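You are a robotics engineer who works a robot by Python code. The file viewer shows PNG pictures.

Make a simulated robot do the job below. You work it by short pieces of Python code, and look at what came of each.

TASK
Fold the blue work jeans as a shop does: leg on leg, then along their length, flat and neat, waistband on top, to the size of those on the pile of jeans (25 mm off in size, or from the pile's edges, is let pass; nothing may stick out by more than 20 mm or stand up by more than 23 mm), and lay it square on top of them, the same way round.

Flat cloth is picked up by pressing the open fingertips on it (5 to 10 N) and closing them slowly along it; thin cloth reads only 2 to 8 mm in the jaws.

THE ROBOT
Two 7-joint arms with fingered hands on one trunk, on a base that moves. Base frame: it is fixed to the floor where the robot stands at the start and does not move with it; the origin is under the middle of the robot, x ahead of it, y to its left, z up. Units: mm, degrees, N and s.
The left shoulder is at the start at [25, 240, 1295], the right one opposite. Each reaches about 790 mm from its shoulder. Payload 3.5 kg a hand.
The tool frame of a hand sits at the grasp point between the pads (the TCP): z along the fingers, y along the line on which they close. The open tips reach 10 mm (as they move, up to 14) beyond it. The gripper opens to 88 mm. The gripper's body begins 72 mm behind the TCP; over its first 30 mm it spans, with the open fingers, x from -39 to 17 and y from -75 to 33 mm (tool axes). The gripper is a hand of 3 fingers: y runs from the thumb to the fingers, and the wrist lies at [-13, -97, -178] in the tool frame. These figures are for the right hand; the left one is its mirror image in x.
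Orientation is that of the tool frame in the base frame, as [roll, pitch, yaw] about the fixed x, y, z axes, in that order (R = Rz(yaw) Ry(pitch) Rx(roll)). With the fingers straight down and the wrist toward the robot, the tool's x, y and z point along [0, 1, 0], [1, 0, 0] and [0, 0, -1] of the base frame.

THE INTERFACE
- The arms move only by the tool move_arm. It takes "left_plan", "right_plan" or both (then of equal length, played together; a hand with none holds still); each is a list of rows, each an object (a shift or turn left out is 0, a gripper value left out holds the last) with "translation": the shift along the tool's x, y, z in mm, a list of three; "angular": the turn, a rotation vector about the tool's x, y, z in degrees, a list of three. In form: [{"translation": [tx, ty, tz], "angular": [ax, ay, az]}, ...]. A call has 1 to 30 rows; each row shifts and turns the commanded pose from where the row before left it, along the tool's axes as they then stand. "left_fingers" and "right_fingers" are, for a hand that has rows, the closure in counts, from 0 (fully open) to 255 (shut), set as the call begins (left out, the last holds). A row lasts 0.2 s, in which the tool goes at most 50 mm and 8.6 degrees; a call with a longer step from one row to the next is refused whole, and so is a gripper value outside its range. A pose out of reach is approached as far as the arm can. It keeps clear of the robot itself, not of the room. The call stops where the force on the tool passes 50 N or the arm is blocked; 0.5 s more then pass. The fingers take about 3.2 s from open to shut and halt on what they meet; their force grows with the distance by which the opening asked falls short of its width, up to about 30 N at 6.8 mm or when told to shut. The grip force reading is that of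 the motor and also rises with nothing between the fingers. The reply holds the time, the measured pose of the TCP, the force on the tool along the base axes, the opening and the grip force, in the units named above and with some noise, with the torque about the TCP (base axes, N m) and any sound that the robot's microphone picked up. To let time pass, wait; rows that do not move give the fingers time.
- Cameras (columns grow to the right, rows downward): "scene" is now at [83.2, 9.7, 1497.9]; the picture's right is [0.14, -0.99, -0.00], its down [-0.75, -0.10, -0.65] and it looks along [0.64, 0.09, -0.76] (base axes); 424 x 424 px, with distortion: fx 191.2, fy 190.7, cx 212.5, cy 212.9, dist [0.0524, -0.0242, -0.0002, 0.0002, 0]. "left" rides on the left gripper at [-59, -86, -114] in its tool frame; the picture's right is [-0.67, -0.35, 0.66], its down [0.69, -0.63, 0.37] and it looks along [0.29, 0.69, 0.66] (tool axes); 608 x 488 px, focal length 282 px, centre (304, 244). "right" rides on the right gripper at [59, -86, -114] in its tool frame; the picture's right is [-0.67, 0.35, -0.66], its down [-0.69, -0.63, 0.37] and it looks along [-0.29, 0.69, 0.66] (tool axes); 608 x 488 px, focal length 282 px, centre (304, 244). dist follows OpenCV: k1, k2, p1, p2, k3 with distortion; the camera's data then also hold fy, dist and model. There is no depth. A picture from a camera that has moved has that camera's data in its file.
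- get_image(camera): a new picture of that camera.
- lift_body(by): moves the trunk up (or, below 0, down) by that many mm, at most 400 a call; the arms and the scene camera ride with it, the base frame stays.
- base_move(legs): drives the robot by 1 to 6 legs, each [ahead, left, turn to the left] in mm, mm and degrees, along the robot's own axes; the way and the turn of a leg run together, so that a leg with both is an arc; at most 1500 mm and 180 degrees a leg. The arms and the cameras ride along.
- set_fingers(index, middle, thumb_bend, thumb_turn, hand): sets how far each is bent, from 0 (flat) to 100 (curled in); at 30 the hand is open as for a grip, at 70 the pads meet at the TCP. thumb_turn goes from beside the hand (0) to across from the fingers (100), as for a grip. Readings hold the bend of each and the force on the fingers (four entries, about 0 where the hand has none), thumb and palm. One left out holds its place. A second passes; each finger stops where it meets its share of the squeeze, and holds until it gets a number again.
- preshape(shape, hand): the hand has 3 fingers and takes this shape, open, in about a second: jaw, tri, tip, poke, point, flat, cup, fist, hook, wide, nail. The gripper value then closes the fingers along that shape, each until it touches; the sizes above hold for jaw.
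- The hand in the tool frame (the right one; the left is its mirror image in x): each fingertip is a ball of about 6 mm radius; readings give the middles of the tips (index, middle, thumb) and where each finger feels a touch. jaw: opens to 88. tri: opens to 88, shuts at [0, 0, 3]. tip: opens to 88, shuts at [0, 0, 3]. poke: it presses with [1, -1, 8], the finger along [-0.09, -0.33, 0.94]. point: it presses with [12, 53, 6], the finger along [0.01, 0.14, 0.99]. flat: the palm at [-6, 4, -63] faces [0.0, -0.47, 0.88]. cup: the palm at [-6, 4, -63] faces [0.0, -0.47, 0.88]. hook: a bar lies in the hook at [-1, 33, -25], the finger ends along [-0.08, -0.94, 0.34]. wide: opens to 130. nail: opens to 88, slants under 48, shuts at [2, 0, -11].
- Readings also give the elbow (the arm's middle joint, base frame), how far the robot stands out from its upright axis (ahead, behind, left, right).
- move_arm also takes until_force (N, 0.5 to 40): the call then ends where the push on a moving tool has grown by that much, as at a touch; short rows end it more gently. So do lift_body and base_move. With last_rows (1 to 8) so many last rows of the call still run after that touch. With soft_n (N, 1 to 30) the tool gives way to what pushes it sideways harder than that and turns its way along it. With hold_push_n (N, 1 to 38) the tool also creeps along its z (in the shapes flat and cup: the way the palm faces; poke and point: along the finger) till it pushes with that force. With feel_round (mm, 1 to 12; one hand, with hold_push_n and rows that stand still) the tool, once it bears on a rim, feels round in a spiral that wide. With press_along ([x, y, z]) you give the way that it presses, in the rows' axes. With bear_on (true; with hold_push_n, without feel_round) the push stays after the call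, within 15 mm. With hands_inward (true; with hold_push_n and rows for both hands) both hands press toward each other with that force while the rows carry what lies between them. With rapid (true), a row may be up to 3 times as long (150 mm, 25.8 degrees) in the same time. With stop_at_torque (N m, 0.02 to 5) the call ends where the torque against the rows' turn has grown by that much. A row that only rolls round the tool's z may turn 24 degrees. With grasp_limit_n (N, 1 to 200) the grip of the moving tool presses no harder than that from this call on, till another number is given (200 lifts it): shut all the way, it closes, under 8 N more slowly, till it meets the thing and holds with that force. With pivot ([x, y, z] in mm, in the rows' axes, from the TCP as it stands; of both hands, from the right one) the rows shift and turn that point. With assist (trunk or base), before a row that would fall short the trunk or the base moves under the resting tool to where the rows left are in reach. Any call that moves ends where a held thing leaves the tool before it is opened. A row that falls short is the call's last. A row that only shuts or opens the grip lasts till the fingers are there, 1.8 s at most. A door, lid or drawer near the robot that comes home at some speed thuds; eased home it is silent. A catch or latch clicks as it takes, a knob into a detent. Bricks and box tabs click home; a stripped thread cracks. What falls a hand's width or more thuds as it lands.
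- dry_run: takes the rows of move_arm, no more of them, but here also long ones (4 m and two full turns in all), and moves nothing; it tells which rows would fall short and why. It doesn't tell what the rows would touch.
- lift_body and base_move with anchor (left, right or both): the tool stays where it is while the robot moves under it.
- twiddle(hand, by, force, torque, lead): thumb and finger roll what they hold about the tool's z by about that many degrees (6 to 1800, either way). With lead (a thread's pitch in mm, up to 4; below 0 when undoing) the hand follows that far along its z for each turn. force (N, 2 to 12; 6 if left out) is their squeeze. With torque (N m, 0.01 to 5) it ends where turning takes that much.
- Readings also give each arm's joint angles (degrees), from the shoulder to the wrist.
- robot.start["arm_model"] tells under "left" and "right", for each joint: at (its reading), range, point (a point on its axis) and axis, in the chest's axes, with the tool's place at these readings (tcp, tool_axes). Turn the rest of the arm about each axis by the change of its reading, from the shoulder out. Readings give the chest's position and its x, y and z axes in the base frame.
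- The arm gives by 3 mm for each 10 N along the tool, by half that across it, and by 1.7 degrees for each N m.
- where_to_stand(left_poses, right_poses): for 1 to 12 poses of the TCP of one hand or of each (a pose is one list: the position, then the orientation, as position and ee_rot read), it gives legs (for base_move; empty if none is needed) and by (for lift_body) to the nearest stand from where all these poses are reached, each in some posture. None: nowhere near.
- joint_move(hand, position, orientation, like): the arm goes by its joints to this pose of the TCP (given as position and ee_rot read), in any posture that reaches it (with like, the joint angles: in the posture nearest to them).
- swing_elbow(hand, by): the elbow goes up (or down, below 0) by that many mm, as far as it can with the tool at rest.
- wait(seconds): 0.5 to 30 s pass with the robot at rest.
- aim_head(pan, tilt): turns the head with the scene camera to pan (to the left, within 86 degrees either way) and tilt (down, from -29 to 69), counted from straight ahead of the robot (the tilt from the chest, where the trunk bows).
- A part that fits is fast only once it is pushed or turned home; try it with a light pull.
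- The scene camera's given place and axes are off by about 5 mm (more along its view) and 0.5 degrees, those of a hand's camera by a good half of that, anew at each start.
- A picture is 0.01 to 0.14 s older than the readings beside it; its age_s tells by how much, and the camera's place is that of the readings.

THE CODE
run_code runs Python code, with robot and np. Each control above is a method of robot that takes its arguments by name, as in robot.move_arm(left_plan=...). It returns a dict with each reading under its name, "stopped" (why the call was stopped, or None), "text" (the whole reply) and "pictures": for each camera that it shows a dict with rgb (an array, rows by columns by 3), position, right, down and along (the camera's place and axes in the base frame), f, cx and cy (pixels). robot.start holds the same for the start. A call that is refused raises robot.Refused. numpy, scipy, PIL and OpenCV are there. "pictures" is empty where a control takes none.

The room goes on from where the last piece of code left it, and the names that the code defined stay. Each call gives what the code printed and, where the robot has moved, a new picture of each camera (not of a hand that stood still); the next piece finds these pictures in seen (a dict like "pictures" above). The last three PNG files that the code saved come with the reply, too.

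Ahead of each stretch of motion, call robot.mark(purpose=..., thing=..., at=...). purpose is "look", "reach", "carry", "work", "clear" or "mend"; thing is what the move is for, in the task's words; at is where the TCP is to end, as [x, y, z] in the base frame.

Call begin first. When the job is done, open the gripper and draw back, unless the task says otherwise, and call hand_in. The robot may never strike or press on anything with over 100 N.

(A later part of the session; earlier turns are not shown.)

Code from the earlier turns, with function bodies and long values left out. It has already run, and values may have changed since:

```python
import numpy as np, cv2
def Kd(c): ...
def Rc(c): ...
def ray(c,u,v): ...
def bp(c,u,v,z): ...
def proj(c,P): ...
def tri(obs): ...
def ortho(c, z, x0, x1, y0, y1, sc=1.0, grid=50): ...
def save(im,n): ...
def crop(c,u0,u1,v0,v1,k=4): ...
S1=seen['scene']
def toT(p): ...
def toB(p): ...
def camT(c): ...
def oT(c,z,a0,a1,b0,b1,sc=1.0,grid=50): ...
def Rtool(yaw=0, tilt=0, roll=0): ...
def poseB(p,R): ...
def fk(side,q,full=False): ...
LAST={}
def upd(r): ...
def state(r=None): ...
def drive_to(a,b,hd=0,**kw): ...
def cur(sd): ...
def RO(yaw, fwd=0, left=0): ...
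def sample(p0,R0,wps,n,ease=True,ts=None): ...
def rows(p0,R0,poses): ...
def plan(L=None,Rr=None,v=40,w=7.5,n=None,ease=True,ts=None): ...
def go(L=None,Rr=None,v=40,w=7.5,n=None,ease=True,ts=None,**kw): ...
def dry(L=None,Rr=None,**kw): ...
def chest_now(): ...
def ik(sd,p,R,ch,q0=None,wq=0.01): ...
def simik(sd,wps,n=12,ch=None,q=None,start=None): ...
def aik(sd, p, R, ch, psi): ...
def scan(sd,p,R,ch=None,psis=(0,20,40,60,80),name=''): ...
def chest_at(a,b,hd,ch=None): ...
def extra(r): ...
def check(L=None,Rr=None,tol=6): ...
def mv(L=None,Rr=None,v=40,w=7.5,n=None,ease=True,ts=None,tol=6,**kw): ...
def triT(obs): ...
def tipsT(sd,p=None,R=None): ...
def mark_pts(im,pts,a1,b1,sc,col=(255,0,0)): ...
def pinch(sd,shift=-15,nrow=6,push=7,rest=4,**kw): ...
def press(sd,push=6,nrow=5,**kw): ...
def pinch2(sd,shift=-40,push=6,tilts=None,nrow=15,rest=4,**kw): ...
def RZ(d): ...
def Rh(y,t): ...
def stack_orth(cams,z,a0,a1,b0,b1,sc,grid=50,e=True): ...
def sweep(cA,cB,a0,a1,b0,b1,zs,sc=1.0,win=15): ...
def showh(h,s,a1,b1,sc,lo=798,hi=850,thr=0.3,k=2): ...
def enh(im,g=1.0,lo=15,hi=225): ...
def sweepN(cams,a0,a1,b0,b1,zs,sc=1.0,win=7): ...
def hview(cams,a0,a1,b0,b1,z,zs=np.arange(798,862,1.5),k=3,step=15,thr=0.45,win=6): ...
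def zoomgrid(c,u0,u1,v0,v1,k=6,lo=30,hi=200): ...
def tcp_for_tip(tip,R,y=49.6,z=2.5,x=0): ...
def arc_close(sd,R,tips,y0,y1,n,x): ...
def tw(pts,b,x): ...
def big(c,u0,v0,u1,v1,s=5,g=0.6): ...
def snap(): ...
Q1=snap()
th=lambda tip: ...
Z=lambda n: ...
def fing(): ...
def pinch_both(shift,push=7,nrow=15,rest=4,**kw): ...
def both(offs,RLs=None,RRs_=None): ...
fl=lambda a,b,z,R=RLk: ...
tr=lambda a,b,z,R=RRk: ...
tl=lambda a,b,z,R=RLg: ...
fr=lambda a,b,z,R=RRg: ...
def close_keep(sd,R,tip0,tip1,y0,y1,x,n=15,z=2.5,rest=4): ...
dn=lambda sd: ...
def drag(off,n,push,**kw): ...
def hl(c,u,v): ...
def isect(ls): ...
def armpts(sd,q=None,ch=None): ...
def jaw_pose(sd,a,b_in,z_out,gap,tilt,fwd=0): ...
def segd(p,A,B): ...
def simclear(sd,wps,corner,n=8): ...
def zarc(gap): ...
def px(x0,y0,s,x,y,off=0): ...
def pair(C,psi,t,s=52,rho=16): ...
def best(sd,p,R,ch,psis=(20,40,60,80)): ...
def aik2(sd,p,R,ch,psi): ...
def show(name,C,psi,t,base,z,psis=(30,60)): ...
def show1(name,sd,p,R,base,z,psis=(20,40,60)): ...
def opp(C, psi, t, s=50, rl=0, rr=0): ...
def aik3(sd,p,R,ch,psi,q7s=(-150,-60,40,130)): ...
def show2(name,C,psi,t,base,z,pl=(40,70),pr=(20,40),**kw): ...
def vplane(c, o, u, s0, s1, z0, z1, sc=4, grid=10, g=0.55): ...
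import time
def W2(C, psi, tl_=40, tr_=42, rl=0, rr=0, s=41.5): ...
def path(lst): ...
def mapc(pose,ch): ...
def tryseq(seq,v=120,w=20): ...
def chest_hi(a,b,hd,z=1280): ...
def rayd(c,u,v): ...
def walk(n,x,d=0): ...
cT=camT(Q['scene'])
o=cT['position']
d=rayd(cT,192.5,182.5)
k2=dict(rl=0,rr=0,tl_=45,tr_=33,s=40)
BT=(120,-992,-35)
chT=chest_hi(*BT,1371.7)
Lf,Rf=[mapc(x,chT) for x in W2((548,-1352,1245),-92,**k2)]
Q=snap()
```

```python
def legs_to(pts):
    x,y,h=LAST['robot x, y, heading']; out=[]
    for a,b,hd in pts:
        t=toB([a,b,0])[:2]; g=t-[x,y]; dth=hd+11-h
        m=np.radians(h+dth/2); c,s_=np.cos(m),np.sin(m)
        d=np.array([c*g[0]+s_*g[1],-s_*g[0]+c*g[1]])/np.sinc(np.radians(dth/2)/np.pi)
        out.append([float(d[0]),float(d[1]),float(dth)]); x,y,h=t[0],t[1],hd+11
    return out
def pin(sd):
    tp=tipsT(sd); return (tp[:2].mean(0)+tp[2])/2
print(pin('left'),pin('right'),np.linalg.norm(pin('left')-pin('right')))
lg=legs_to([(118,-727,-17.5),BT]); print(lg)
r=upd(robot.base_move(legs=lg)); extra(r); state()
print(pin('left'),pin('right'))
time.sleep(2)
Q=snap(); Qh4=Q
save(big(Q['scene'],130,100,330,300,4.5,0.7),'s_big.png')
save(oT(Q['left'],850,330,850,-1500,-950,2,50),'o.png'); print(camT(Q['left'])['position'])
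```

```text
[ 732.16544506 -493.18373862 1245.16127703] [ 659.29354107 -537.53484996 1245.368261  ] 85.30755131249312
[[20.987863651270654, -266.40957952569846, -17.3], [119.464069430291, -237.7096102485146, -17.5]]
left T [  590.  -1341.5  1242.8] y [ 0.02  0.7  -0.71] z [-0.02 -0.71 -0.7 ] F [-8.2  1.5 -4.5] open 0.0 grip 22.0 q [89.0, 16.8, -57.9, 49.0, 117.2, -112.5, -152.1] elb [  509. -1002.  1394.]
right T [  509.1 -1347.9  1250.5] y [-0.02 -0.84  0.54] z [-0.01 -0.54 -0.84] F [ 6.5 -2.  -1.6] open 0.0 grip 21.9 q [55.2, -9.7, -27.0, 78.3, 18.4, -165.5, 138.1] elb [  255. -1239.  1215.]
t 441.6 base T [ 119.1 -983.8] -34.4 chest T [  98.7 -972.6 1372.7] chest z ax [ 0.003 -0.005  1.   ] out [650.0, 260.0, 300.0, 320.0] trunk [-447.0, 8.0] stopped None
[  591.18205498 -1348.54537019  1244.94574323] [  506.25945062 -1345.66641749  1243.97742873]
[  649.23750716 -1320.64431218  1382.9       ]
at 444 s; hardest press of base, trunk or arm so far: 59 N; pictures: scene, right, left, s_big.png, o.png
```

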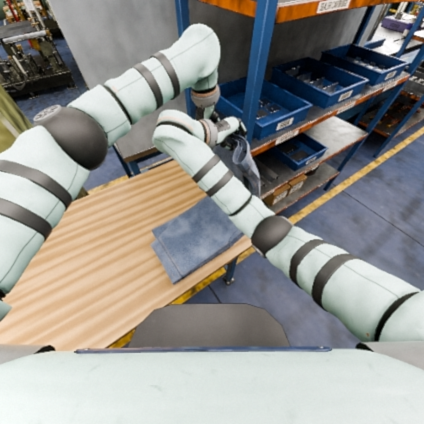

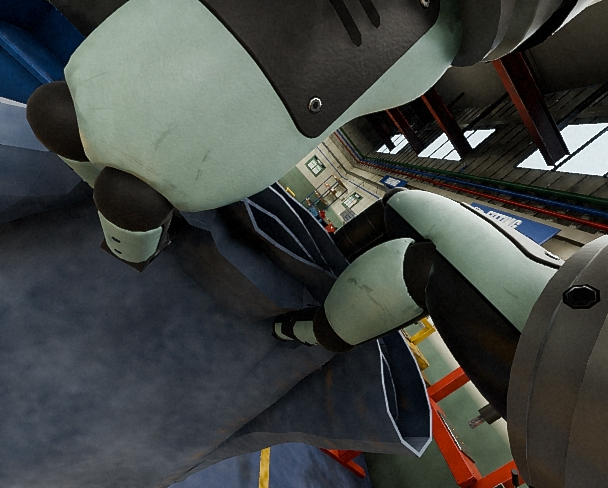

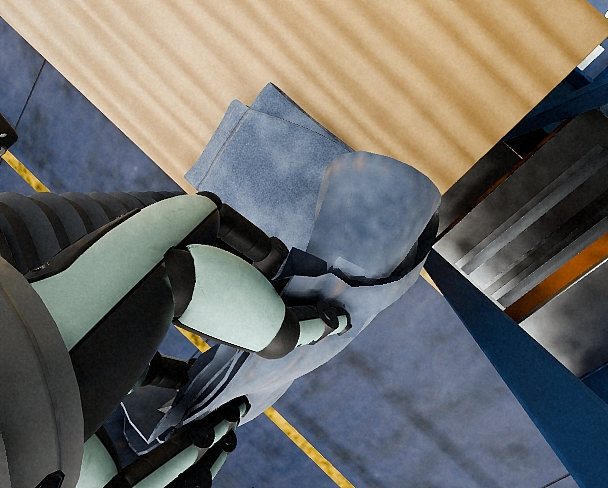

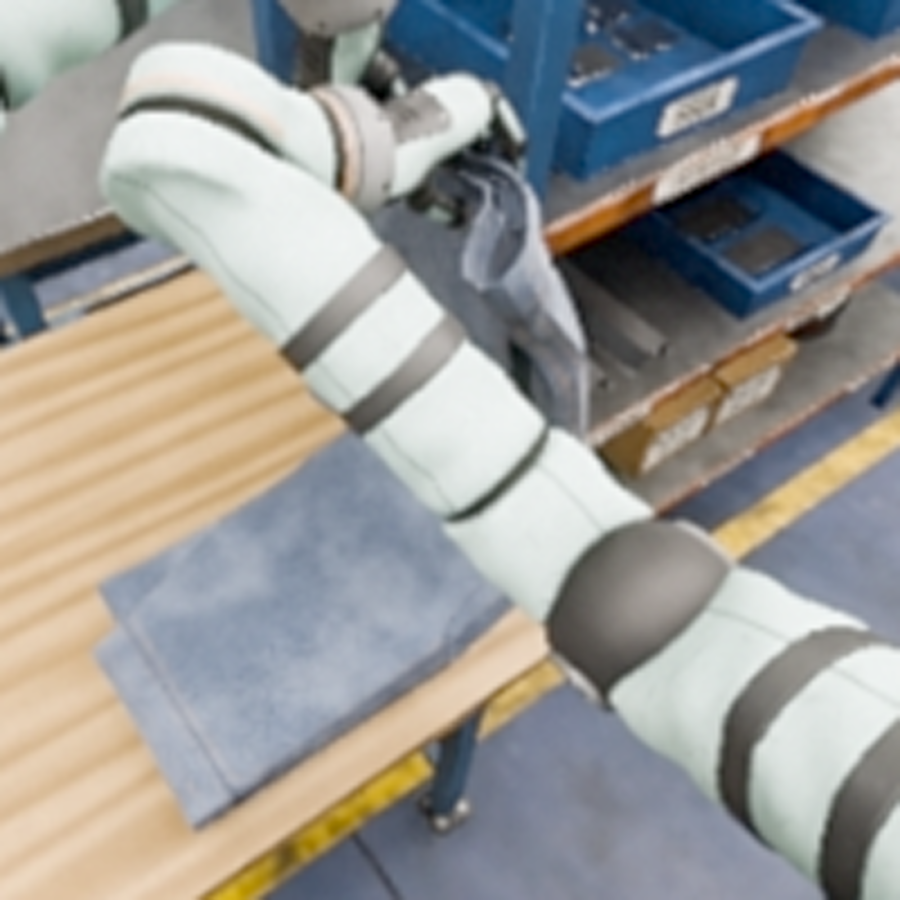

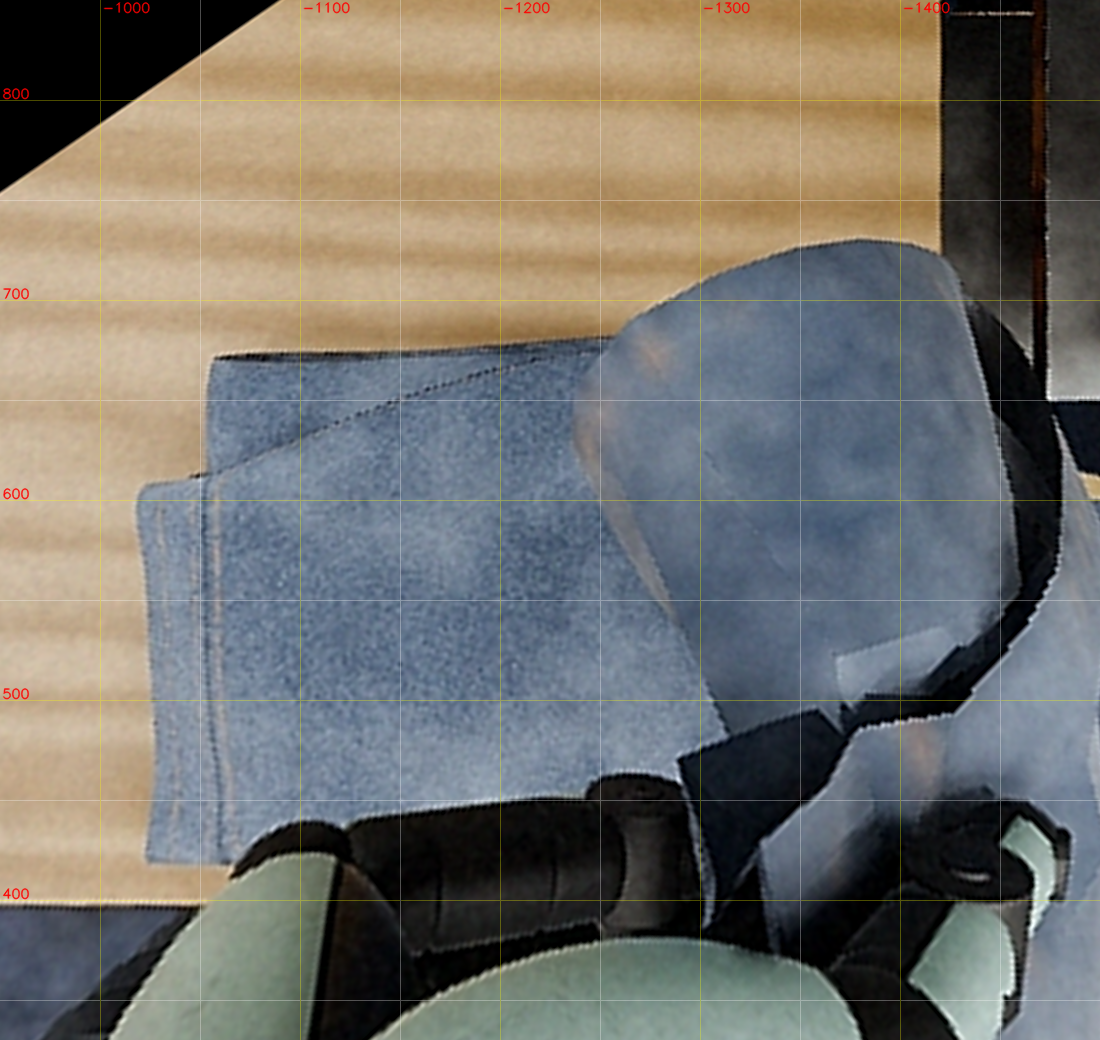

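```python
cT=camT(Q['scene']); o=cT['position']
for u,v in [(259.5,197),(259,177),(252,160),(235,164)]:
    d=rayd(cT,u,v); print((u,v),[np.round(o+d*(a-o[0])/d[0]).astype(int).tolist() for a in (410,430,450,470)])
print(np.round(proj(cT,np.array([[420,-1385,910],[690,-1365,910],[419,-1023,850],[608,-1018,850],[672,-1056,850]])),1))
save(oT(Q['scene'],850,330,850,-1500,-950,2,50),'o.png')
k3=dict(rl=0,rr=0,tl_=45,tr_=33,s=38.5)
for seq in ([((546,-1357,1185),-92,k3),((546,-1333,1130),-91,k3)],[((546,-1357,1185),-92,k3),((546,-1333,1130),-91,k3),((546,-1320,1070),-90,k3)],[((546,-1357,1185),-92,k3),((546,-1333,1130),-91,k3),((546,-1300,1070),-90,k3)]):
    L,Rr=path(seq); print(robot.dry_run(**plan(L,Rr,20,5))['text'][:150].split('\n')[0])
```

```text
(259.5, 197) [[410, -1360, 1106], [430, -1389, 1066], [450, -1418, 1026], [470, -1447, 987]]
(259, 177) [[410, -1330, 1209], [430, -1356, 1178], [450, -1383, 1147], [470, -1409, 1116]]
(252, 160) [[410, -1289, 1285], [430, -1312, 1260], [450, -1334, 1236], [470, -1357, 1211]]
(235, 164) [[410, -1239, 1298], [430, -1258, 1274], [450, -1276, 1251], [470, -1295, 1227]]
[[252.6 223.6]
 [211.  185. ]
 [175.3 280. ]
 [152.6 242. ]
 [154.6 226.5]]
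every row is in reach
every row is in reach
every row is in reach
at 444 s; hardest press of base, trunk or arm so far: 59 N; pictures: scene, o.png
```

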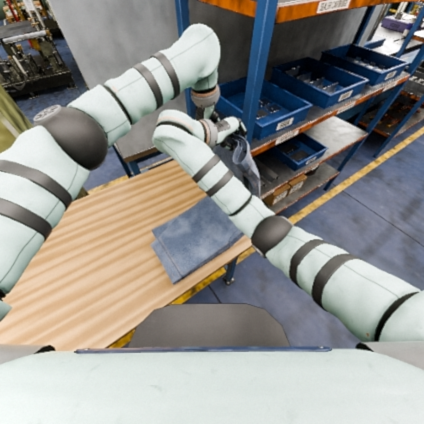

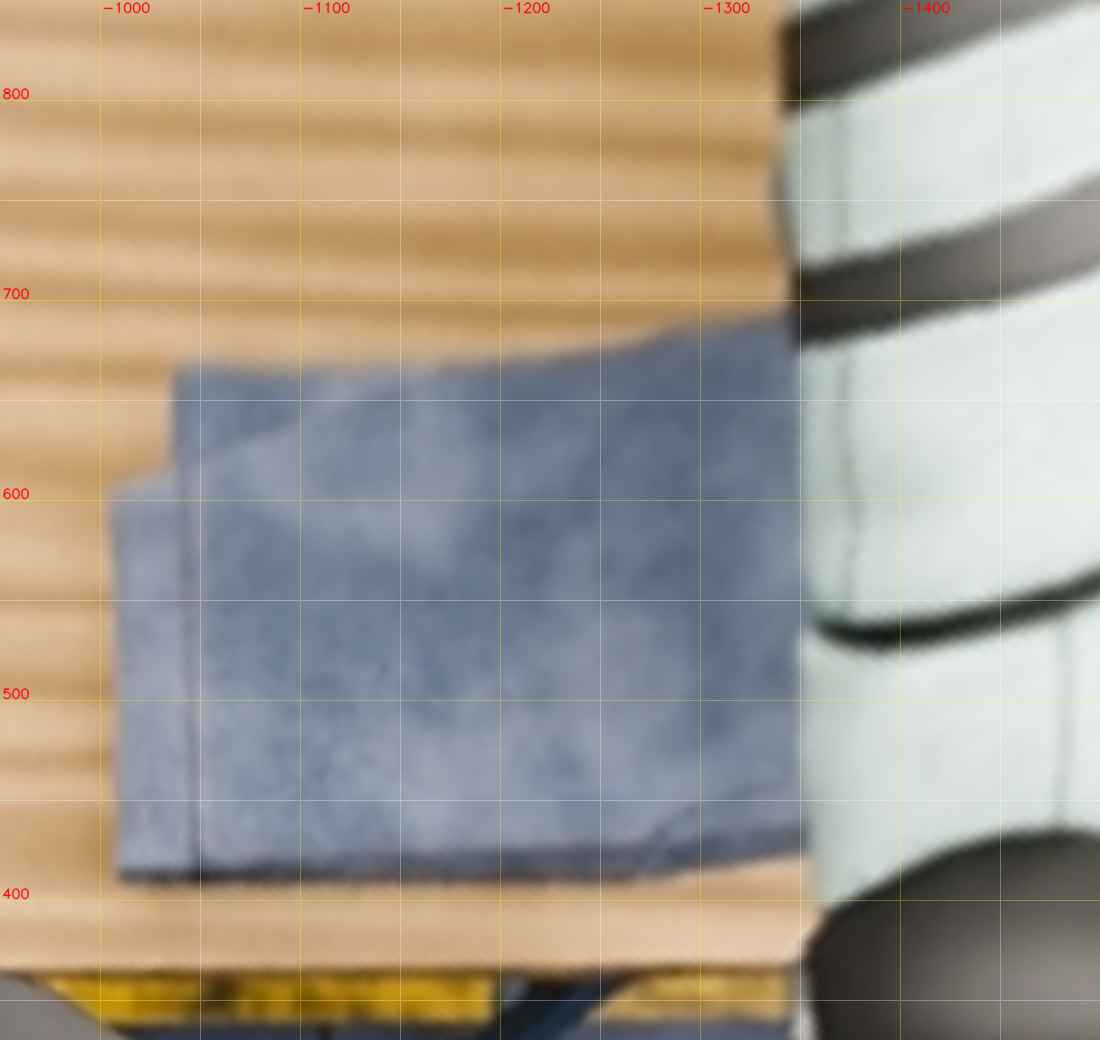

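```python
L,Rr=path([((551,-1347,1205),-96,k3),((551,-1346,1175),-96,k3),((550,-1325,1128),-94,k3)])
robot.mark(purpose='carry',thing='folded blue jeans onto the pile',at=[float(x) for x in toB((505,-1055,885))])
r=mv(L,Rr,n=10)
time.sleep(1)
Q=snap(); Qh5=Q
print(pin('left'),pin('right'))
save(big(Q['scene'],130,100,330,300,4.5,0.7),'s_big.png')
save(oT(Q['left'],865,330,850,-1500,-950,2,50),'o.png'); print(camT(Q['left'])['position'])
```

```text
left T [  589.5 -1317.4  1125.2] y [ 0.05  0.71 -0.71] z [-0.05 -0.7  -0.71] F [ 0.2 -0.4 -4.3] open 0.0 grip 21.9 q [76.7, 18.0, -62.8, 55.6, 106.1, -99.4, -159.2] elb [ 519. -976. 1328.]
right T [  512.2 -1321.8  1134. ] y [-0.06 -0.84  0.54] z [-0.04 -0.54 -0.84] F [-0.2 -1.1  0.3] open 0.0 grip 21.8 q [49.5, -10.7, -37.3, 64.3, 22.3, -160.8, 155.6] elb [  238. -1227.  1190.]
t 446.2 base T [ 119.  -983.5] -34.4 chest T [  99.1 -968.4 1372.4] chest z ax [ 0.004 -0.002  1.   ] out [640.0, 260.0, 310.0, 310.0] trunk [-447.0, 8.0] stopped None
[  591.2492984  -1324.76376911  1126.67624049] [  509.20112263 -1318.99526353  1127.44089907]
[  648.53291223 -1302.78168231  1266.4       ]
at 447 s; hardest press of base, trunk or arm so far: 59 N; pictures: scene, right, left, s_big.png, o.png
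```

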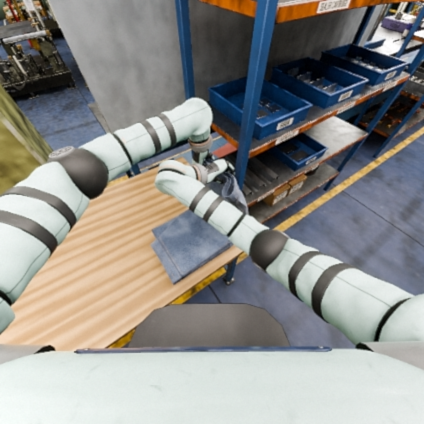

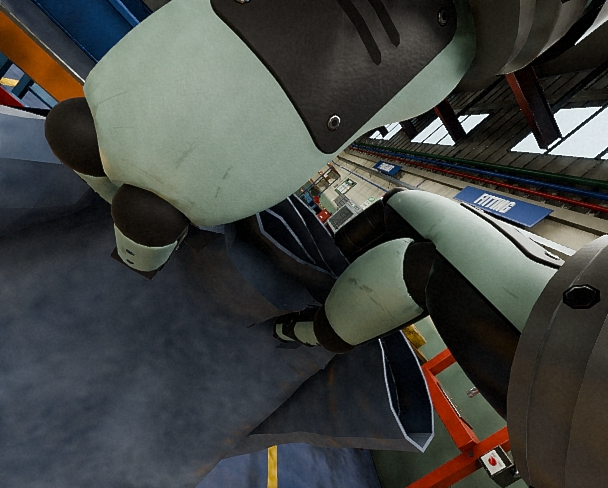

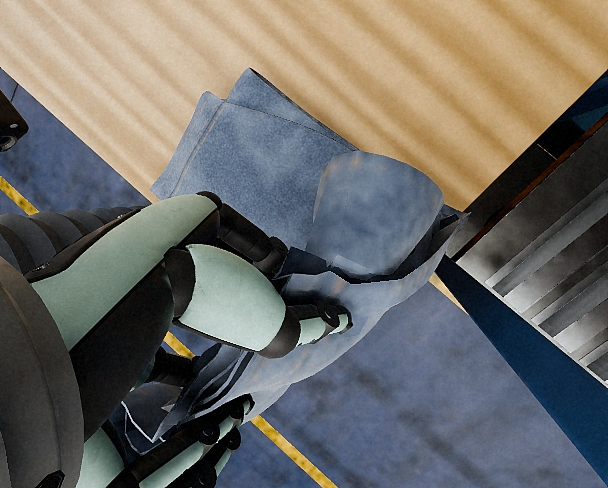

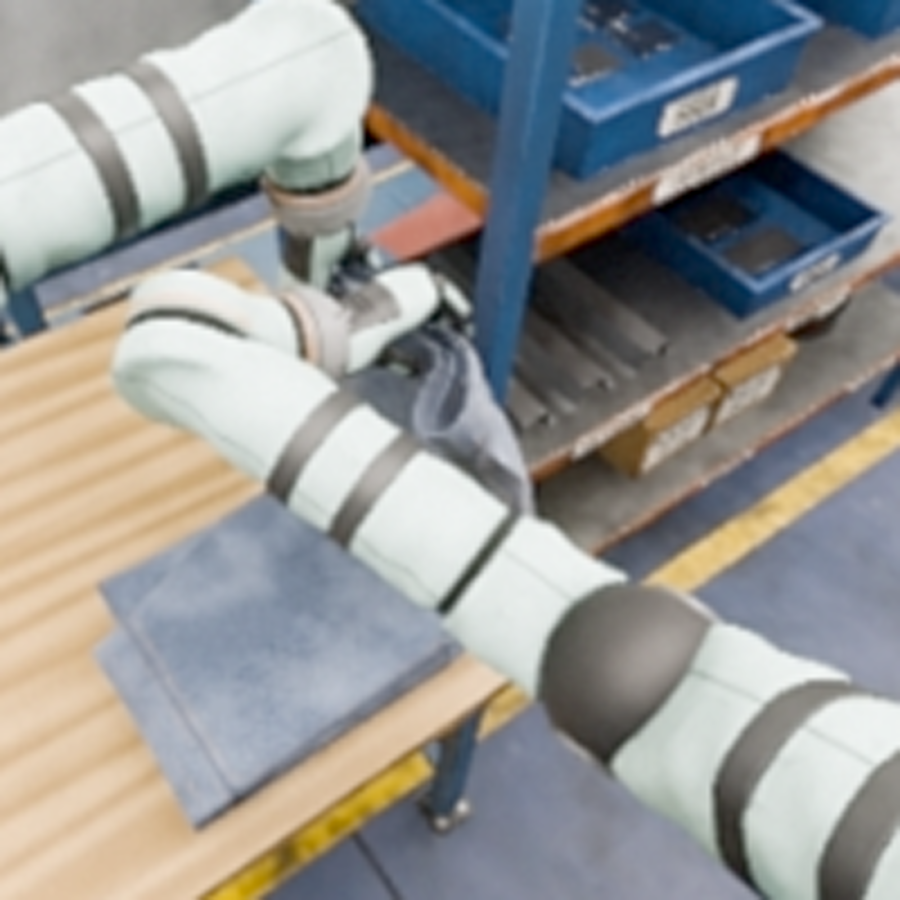

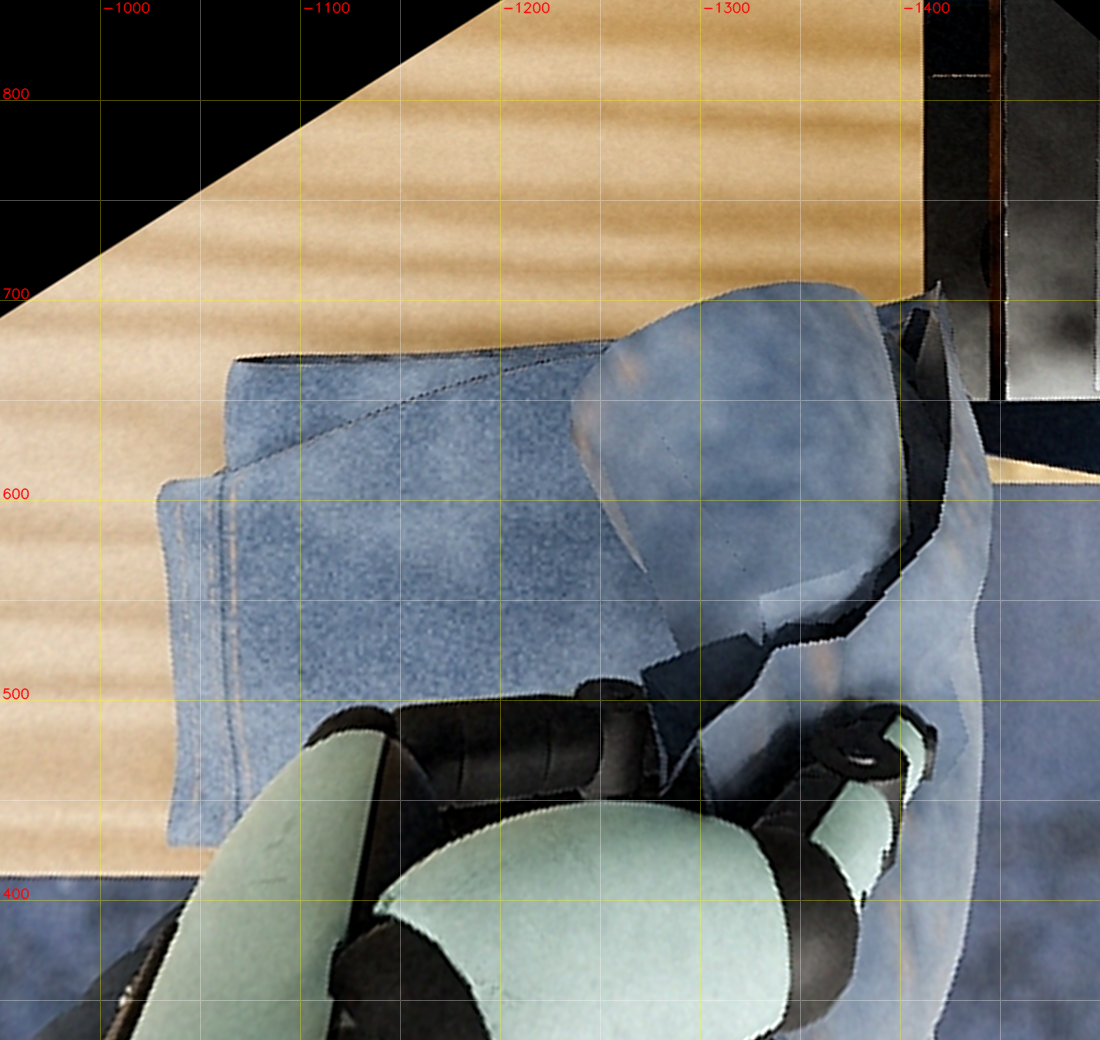

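```python
def baseT():
    x,y,h=LAST['robot x, y, heading']; p=toT([x,y,0]); return p[0],p[1],h-11
def look(z=865,name='o.png',sc=2.2):
    global Q
    Q=snap(); print('pins',np.round(pin('left')),np.round(pin('right')),'cam',np.round(camT(Q['left'])['position']))
    save(oT(Q['left'],z,360,780,-1480,-980,sc,20),name)
a,b,h=baseT()
r=upd(robot.base_move(legs=legs_to([(a,b+55,h)]))); extra(r); state()
time.sleep(1); look()
save(big(Q['scene'],130,120,330,300,4.5,0.7),'s_big.png')
```

```text
left T [  589.2 -1257.8  1127.3] y [ 0.05  0.7  -0.71] z [-0.05 -0.71 -0.71] F [-1.6  0.9 -4.2] open 0.0 grip 21.7 q [76.6, 18.2, -62.8, 55.9, 106.1, -99.4, -159.1] elb [ 520. -922. 1328.]
right T [  511.8 -1261.7  1136.1] y [-0.06 -0.83  0.55] z [-0.04 -0.55 -0.84] F [ 1.3 -1.4 -2.3] open 0.0 grip 21.9 q [49.5, -9.7, -38.8, 65.3, 25.9, -163.0, 158.1] elb [  238. -1178.  1191.]
t 448.4 base T [ 118.1 -932.8] -34.5 chest T [  99.1 -908.2 1372.9] chest z ax [0.004 0.003 1.   ] out [630.0, 250.0, 320.0, 310.0] trunk [-447.0, 7.0] stopped None
pins [  591. -1265.  1129.] [  509. -1259.  1130.] cam [  649. -1250.  1266.]
at 450 s; hardest press of base, trunk or arm so far: 59 N; pictures: scene, right, left, o.png, s_big.png
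```

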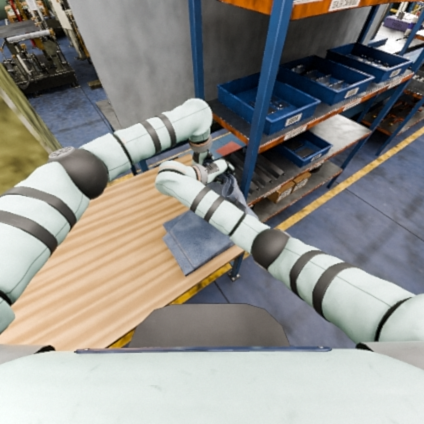

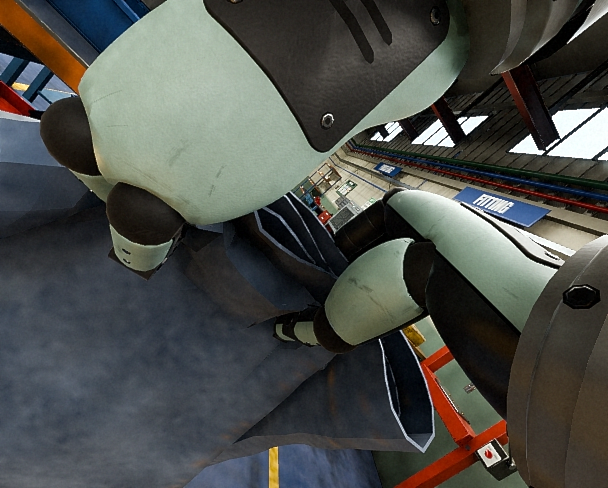

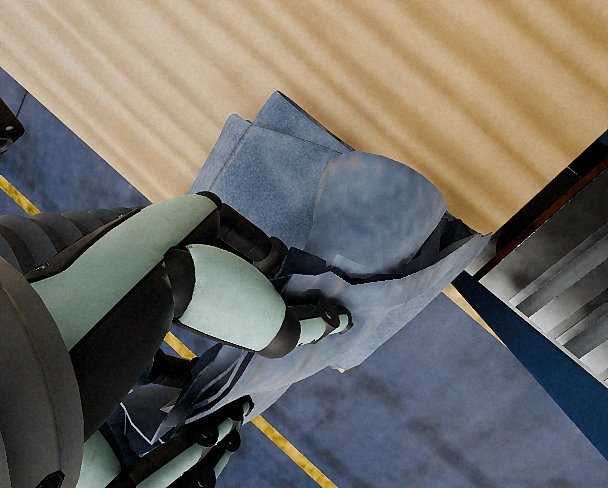

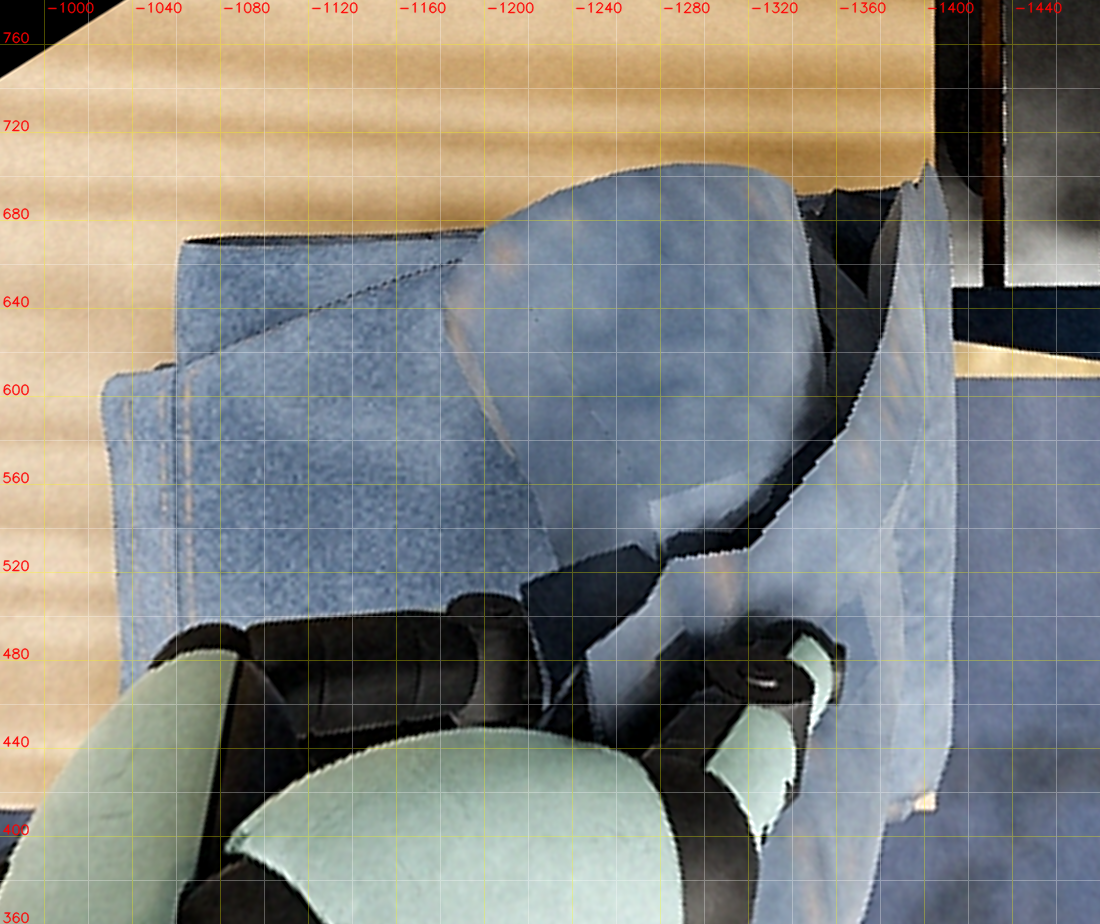

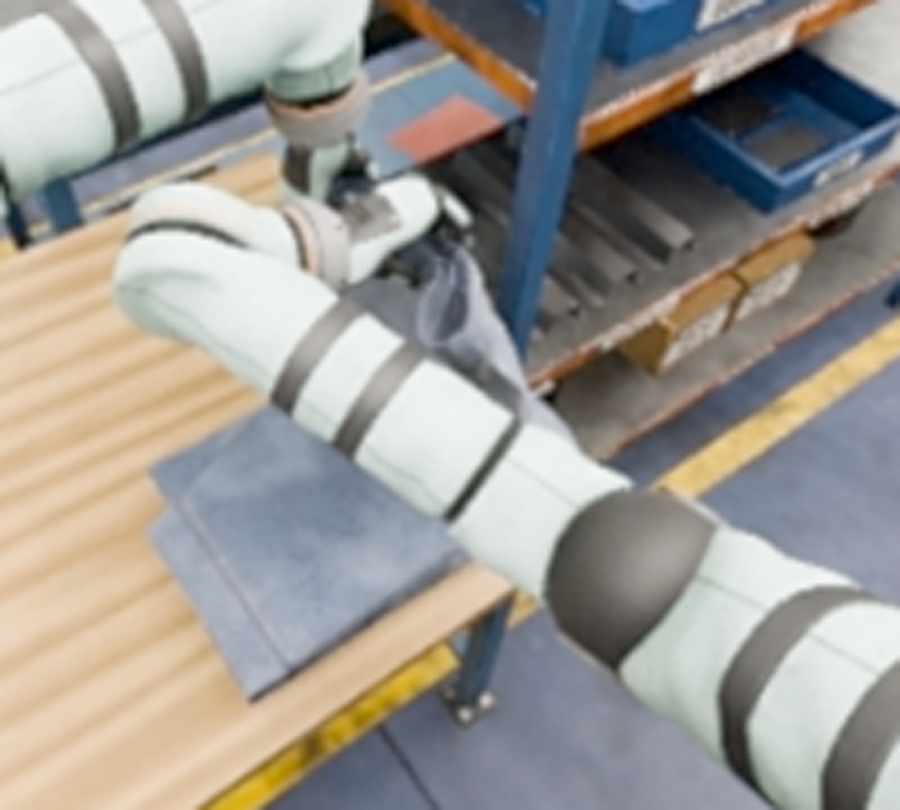

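```python
a,b,h=baseT(); print(a,b,h,np.round(pin('left')),np.round(pin('right')))
r=upd(robot.wait(seconds=0.5)); state()
k4=dict(rl=0,rr=0,tl_=45,tr_=37,s=38.5); k5=dict(rl=0,rr=0,tl_=46,tr_=42,s=39)
s1=((549,-1248,1045),-92,k4,None,0)
print(tryseq([s1],20,5))
for bb in (-770,-740,-715,-690):
  for zc in (1217,1190):
    print(bb,zc,[tryseq([s1,((547,-1055,888),-90,k,(a,bb,h),zc)],30,6)[1][:60] for k in (k4,k5)])
```

```text
118.08871544447629 -932.7700012782753 -34.5 [  591. -1265.  1129.] [  509. -1259.  1130.]
left T [  589.  -1263.6  1124.8] y [ 0.05  0.71 -0.7 ] z [-0.05 -0.7  -0.71] F [-2.8  1.3 -2.2] open 0.0 grip 22.1 q [76.7, 18.0, -62.8, 55.5, 106.2, -99.6, -159.3] elb [ 519. -923. 1328.]
right T [  511.7 -1268.   1134.5] y [-0.06 -0.84  0.54] z [-0.04 -0.54 -0.84] F [-0.2 -1.2 -1.8] open 0.0 grip 21.8 q [49.7, -9.8, -38.8, 65.1, 25.9, -162.9, 158.1] elb [  238. -1178.  1191.]
t 451.8 base T [ 118.  -933.2] -34.5 chest T [  98.9 -915.3 1373. ] chest z ax [ 0.004 -0.002  1.   ] out [640.0, 250.0, 310.0, 310.0] trunk [-447.0, 7.0] stopped None
(6, 'every row is in reach')
-770 1217 ['every row is in reach', 'right hand would fall short: row 7 (row 7: the arm would mee']
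-770 1190 ['right hand would fall short: row 8 (row 8: the arm would mee', 'right hand would fall short: row 8 (row 8: the arm would mee']
-740 1217 ['every row is in reach', 'every row is in reach']
-740 1190 ['every row is in reach', 'every row is in reach']
-715 1217 ['every row is in reach', 'every row is in reach']
-715 1190 ['every row is in reach', 'every row is in reach']
-690 1217 ['every row is in reach', 'every row is in reach']
-690 1190 ['every row is in reach', 'every row is in reach']
at 453 s; hardest press of base, trunk or arm so far: 59 N; pictures: scene
```

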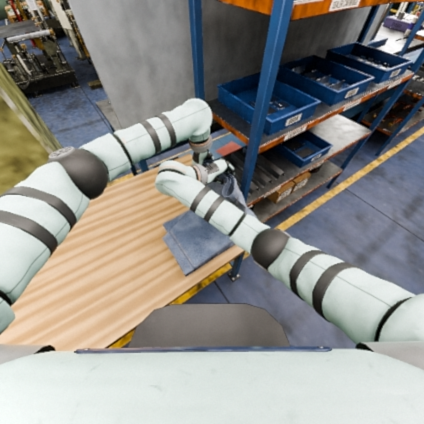

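```python
L,Rr=path([((548,-1260,1050),-92,k4)])
r=mv(L,Rr,n=6)
a,b,h=baseT()
r=upd(robot.base_move(legs=legs_to([(118,b+80,-34.5)]))); extra(r); state()
time.sleep(1); look()
save(big(Q['scene'],130,120,330,300,4.5,0.7),'s_big.png')
```

```text
left T [  586.4 -1255.2  1048.1] y [ 0.03  0.71 -0.7 ] z [-0.03 -0.7  -0.71] F [-1.3 -0.5 -3.2] open 0.0 grip 21.8 q [69.8, 15.1, -64.9, 52.1, 97.7, -90.4, -163.5] elb [ 508. -920. 1287.]
right T [  509.9 -1260.8  1055.5] y [-0.03 -0.8   0.59] z [-0.02 -0.59 -0.8 ] F [-0.6 -0.1  0.8] open 0.0 grip 22.0 q [52.6, -7.0, -58.6, 52.2, 39.8, -155.3, 172.0] elb [  240. -1186.  1196.]
t 454.6 base T [ 118.  -933.2] -34.5 chest T [  98.7 -914.7 1372.6] chest z ax [ 0.003 -0.002  1.   ] out [630.0, 250.0, 310.0, 310.0] trunk [-447.0, 7.0] stopped None
left T [  587.4 -1165.8  1049.5] y [ 0.02  0.7  -0.71] z [-0.02 -0.71 -0.7 ] F [-1.8 -1.8 -3.6] open 0.0 grip 22.0 q [69.5, 15.5, -65.0, 53.0, 97.3, -89.9, -162.8] elb [ 509. -834. 1286.]
right T [  511.  -1171.4  1057.4] y [-0.03 -0.8   0.6 ] z [-0.02 -0.6  -0.8 ] F [ 1.  -0.1 -1.6] open 0.0 grip 21.6 q [52.6, -7.2, -58.7, 51.9, 39.6, -155.3, 172.2] elb [  241. -1102.  1196.]
t 456.3 base T [ 121.1 -847.5] -34.6 chest T [  98.8 -825.2 1372.7] chest z ax [0.003 0.004 1.   ] out [620.0, 250.0, 320.0, 310.0] trunk [-447.0, 7.0] stopped None
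pins [  590. -1173.  1051.] [  508. -1169.  1051.] cam [  646. -1155.  1188.]
at 457 s; hardest press of base, trunk or arm so far: 59 N; pictures: scene, right, left, o.png, s_big.png
```

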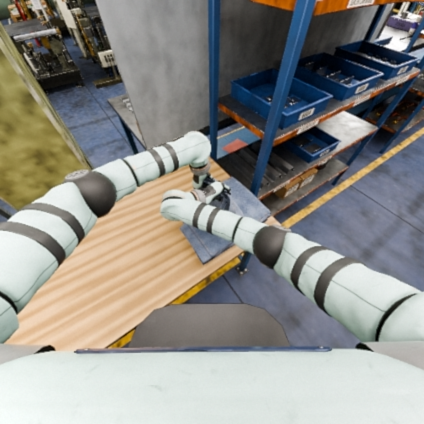

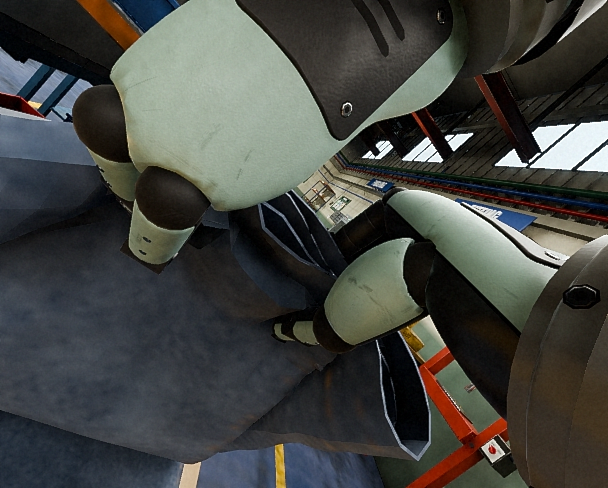

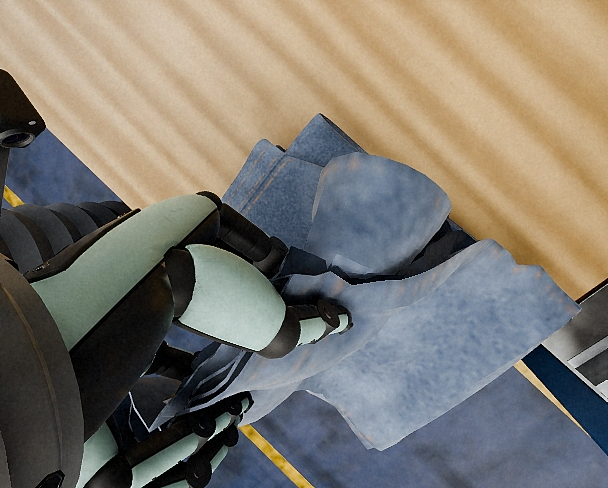

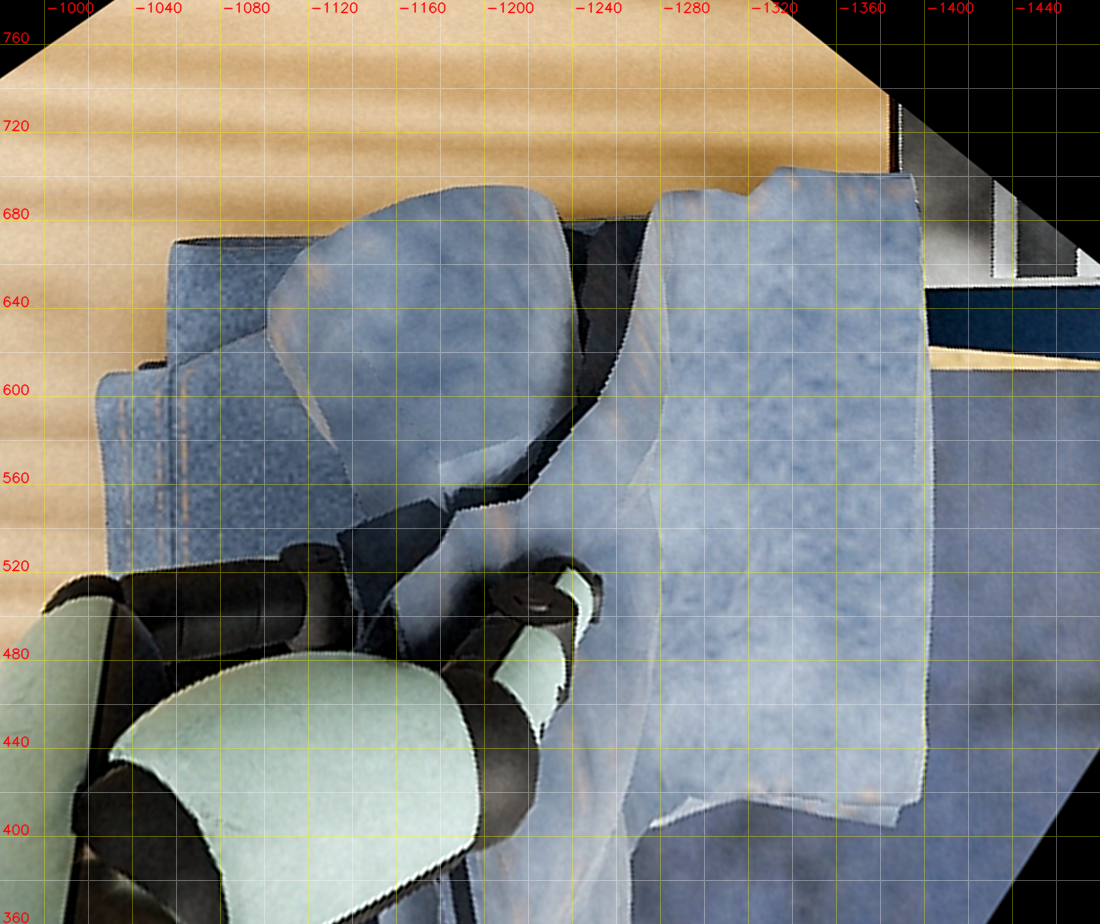

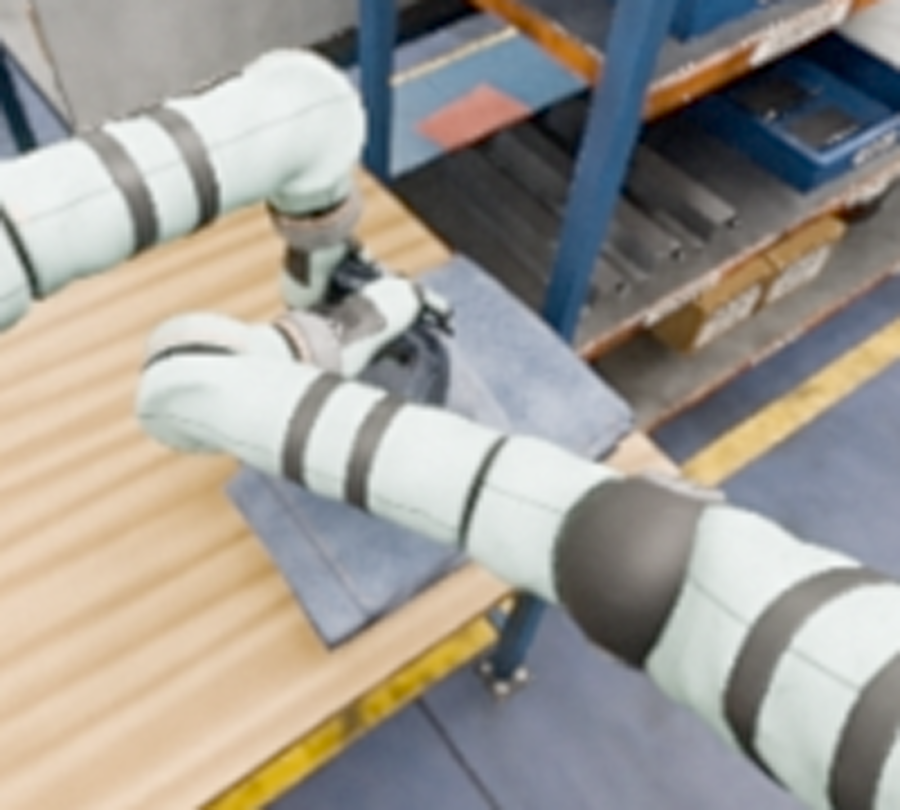

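```python
Qh6=Q
r=upd(robot.lift_body(by=-85)); extra(r); state()
pb=(pin('left')[1]+pin('right')[1])/2; pa=(pin('left')[0]+pin('right')[0])/2; print(pa,pb)
a,b,h=baseT()
r=upd(robot.base_move(legs=legs_to([(a+(548-pa),b+(-1122-pb),h)]))); extra(r); state()
time.sleep(1); look(875)
save(big(Q['scene'],130,120,330,300,4.5,0.7),'s_big.png')
```

```text
left T [  587.2 -1171.2   963.9] y [ 0.02  0.71 -0.71] z [-0.02 -0.71 -0.71] F [-2.8  1.1 -1. ] open 0.0 grip 22.5 q [64.4, 13.5, -51.4, 56.6, 88.3, -100.0, -159.8] elb [ 505. -833. 1171.]
right T [  510.6 -1177.2   972.3] y [-0.03 -0.8   0.6 ] z [-0.02 -0.6  -0.8 ] F [ 0.2 -1.3  0.4] open 0.0 grip 22.9 q [51.4, -6.9, -56.0, 55.3, 37.9, -158.6, 172.5] elb [  240. -1106.  1101.]
t 459.0 base T [ 121. -848.] -34.6 chest T [ 104.5 -836.6 1287.7] chest z ax [ 0.023 -0.015  1.   ] out [630.0, 250.0, 310.0, 310.0] trunk [-362.0, 92.0] stopped None
548.2428167728235 -1176.988878091506
left T [  587.4 -1110.6   963.7] y [ 0.02  0.7  -0.71] z [-0.02 -0.71 -0.7 ] F [-1.3  0.7 -1. ] open 0.0 grip 22.1 q [64.3, 13.4, -51.4, 56.3, 88.2, -99.7, -160.0] elb [ 504. -775. 1171.]
right T [  510.6 -1116.8   972.2] y [-0.03 -0.8   0.6 ] z [-0.02 -0.6  -0.8 ] F [ 0.8 -1.4 -1.3] open 0.0 grip 22.2 q [51.5, -7.0, -56.3, 54.9, 37.9, -158.2, 172.5] elb [  240. -1049.  1101.]
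t 460.6 base T [ 120.1 -789.9] -34.1 chest T [ 103.6 -776.  1287.9] chest z ax [ 0.022 -0.012  1.   ] out [630.0, 250.0, 310.0, 310.0] trunk [-362.0, 92.0] stopped None
pins [  589. -1118.   966.] [  507. -1115.   965.] cam [  646. -1095.  1104.]
at 461 s; hardest press of base, trunk or arm so far: 59 N; pictures: scene, right, left, o.png, s_big.png
```

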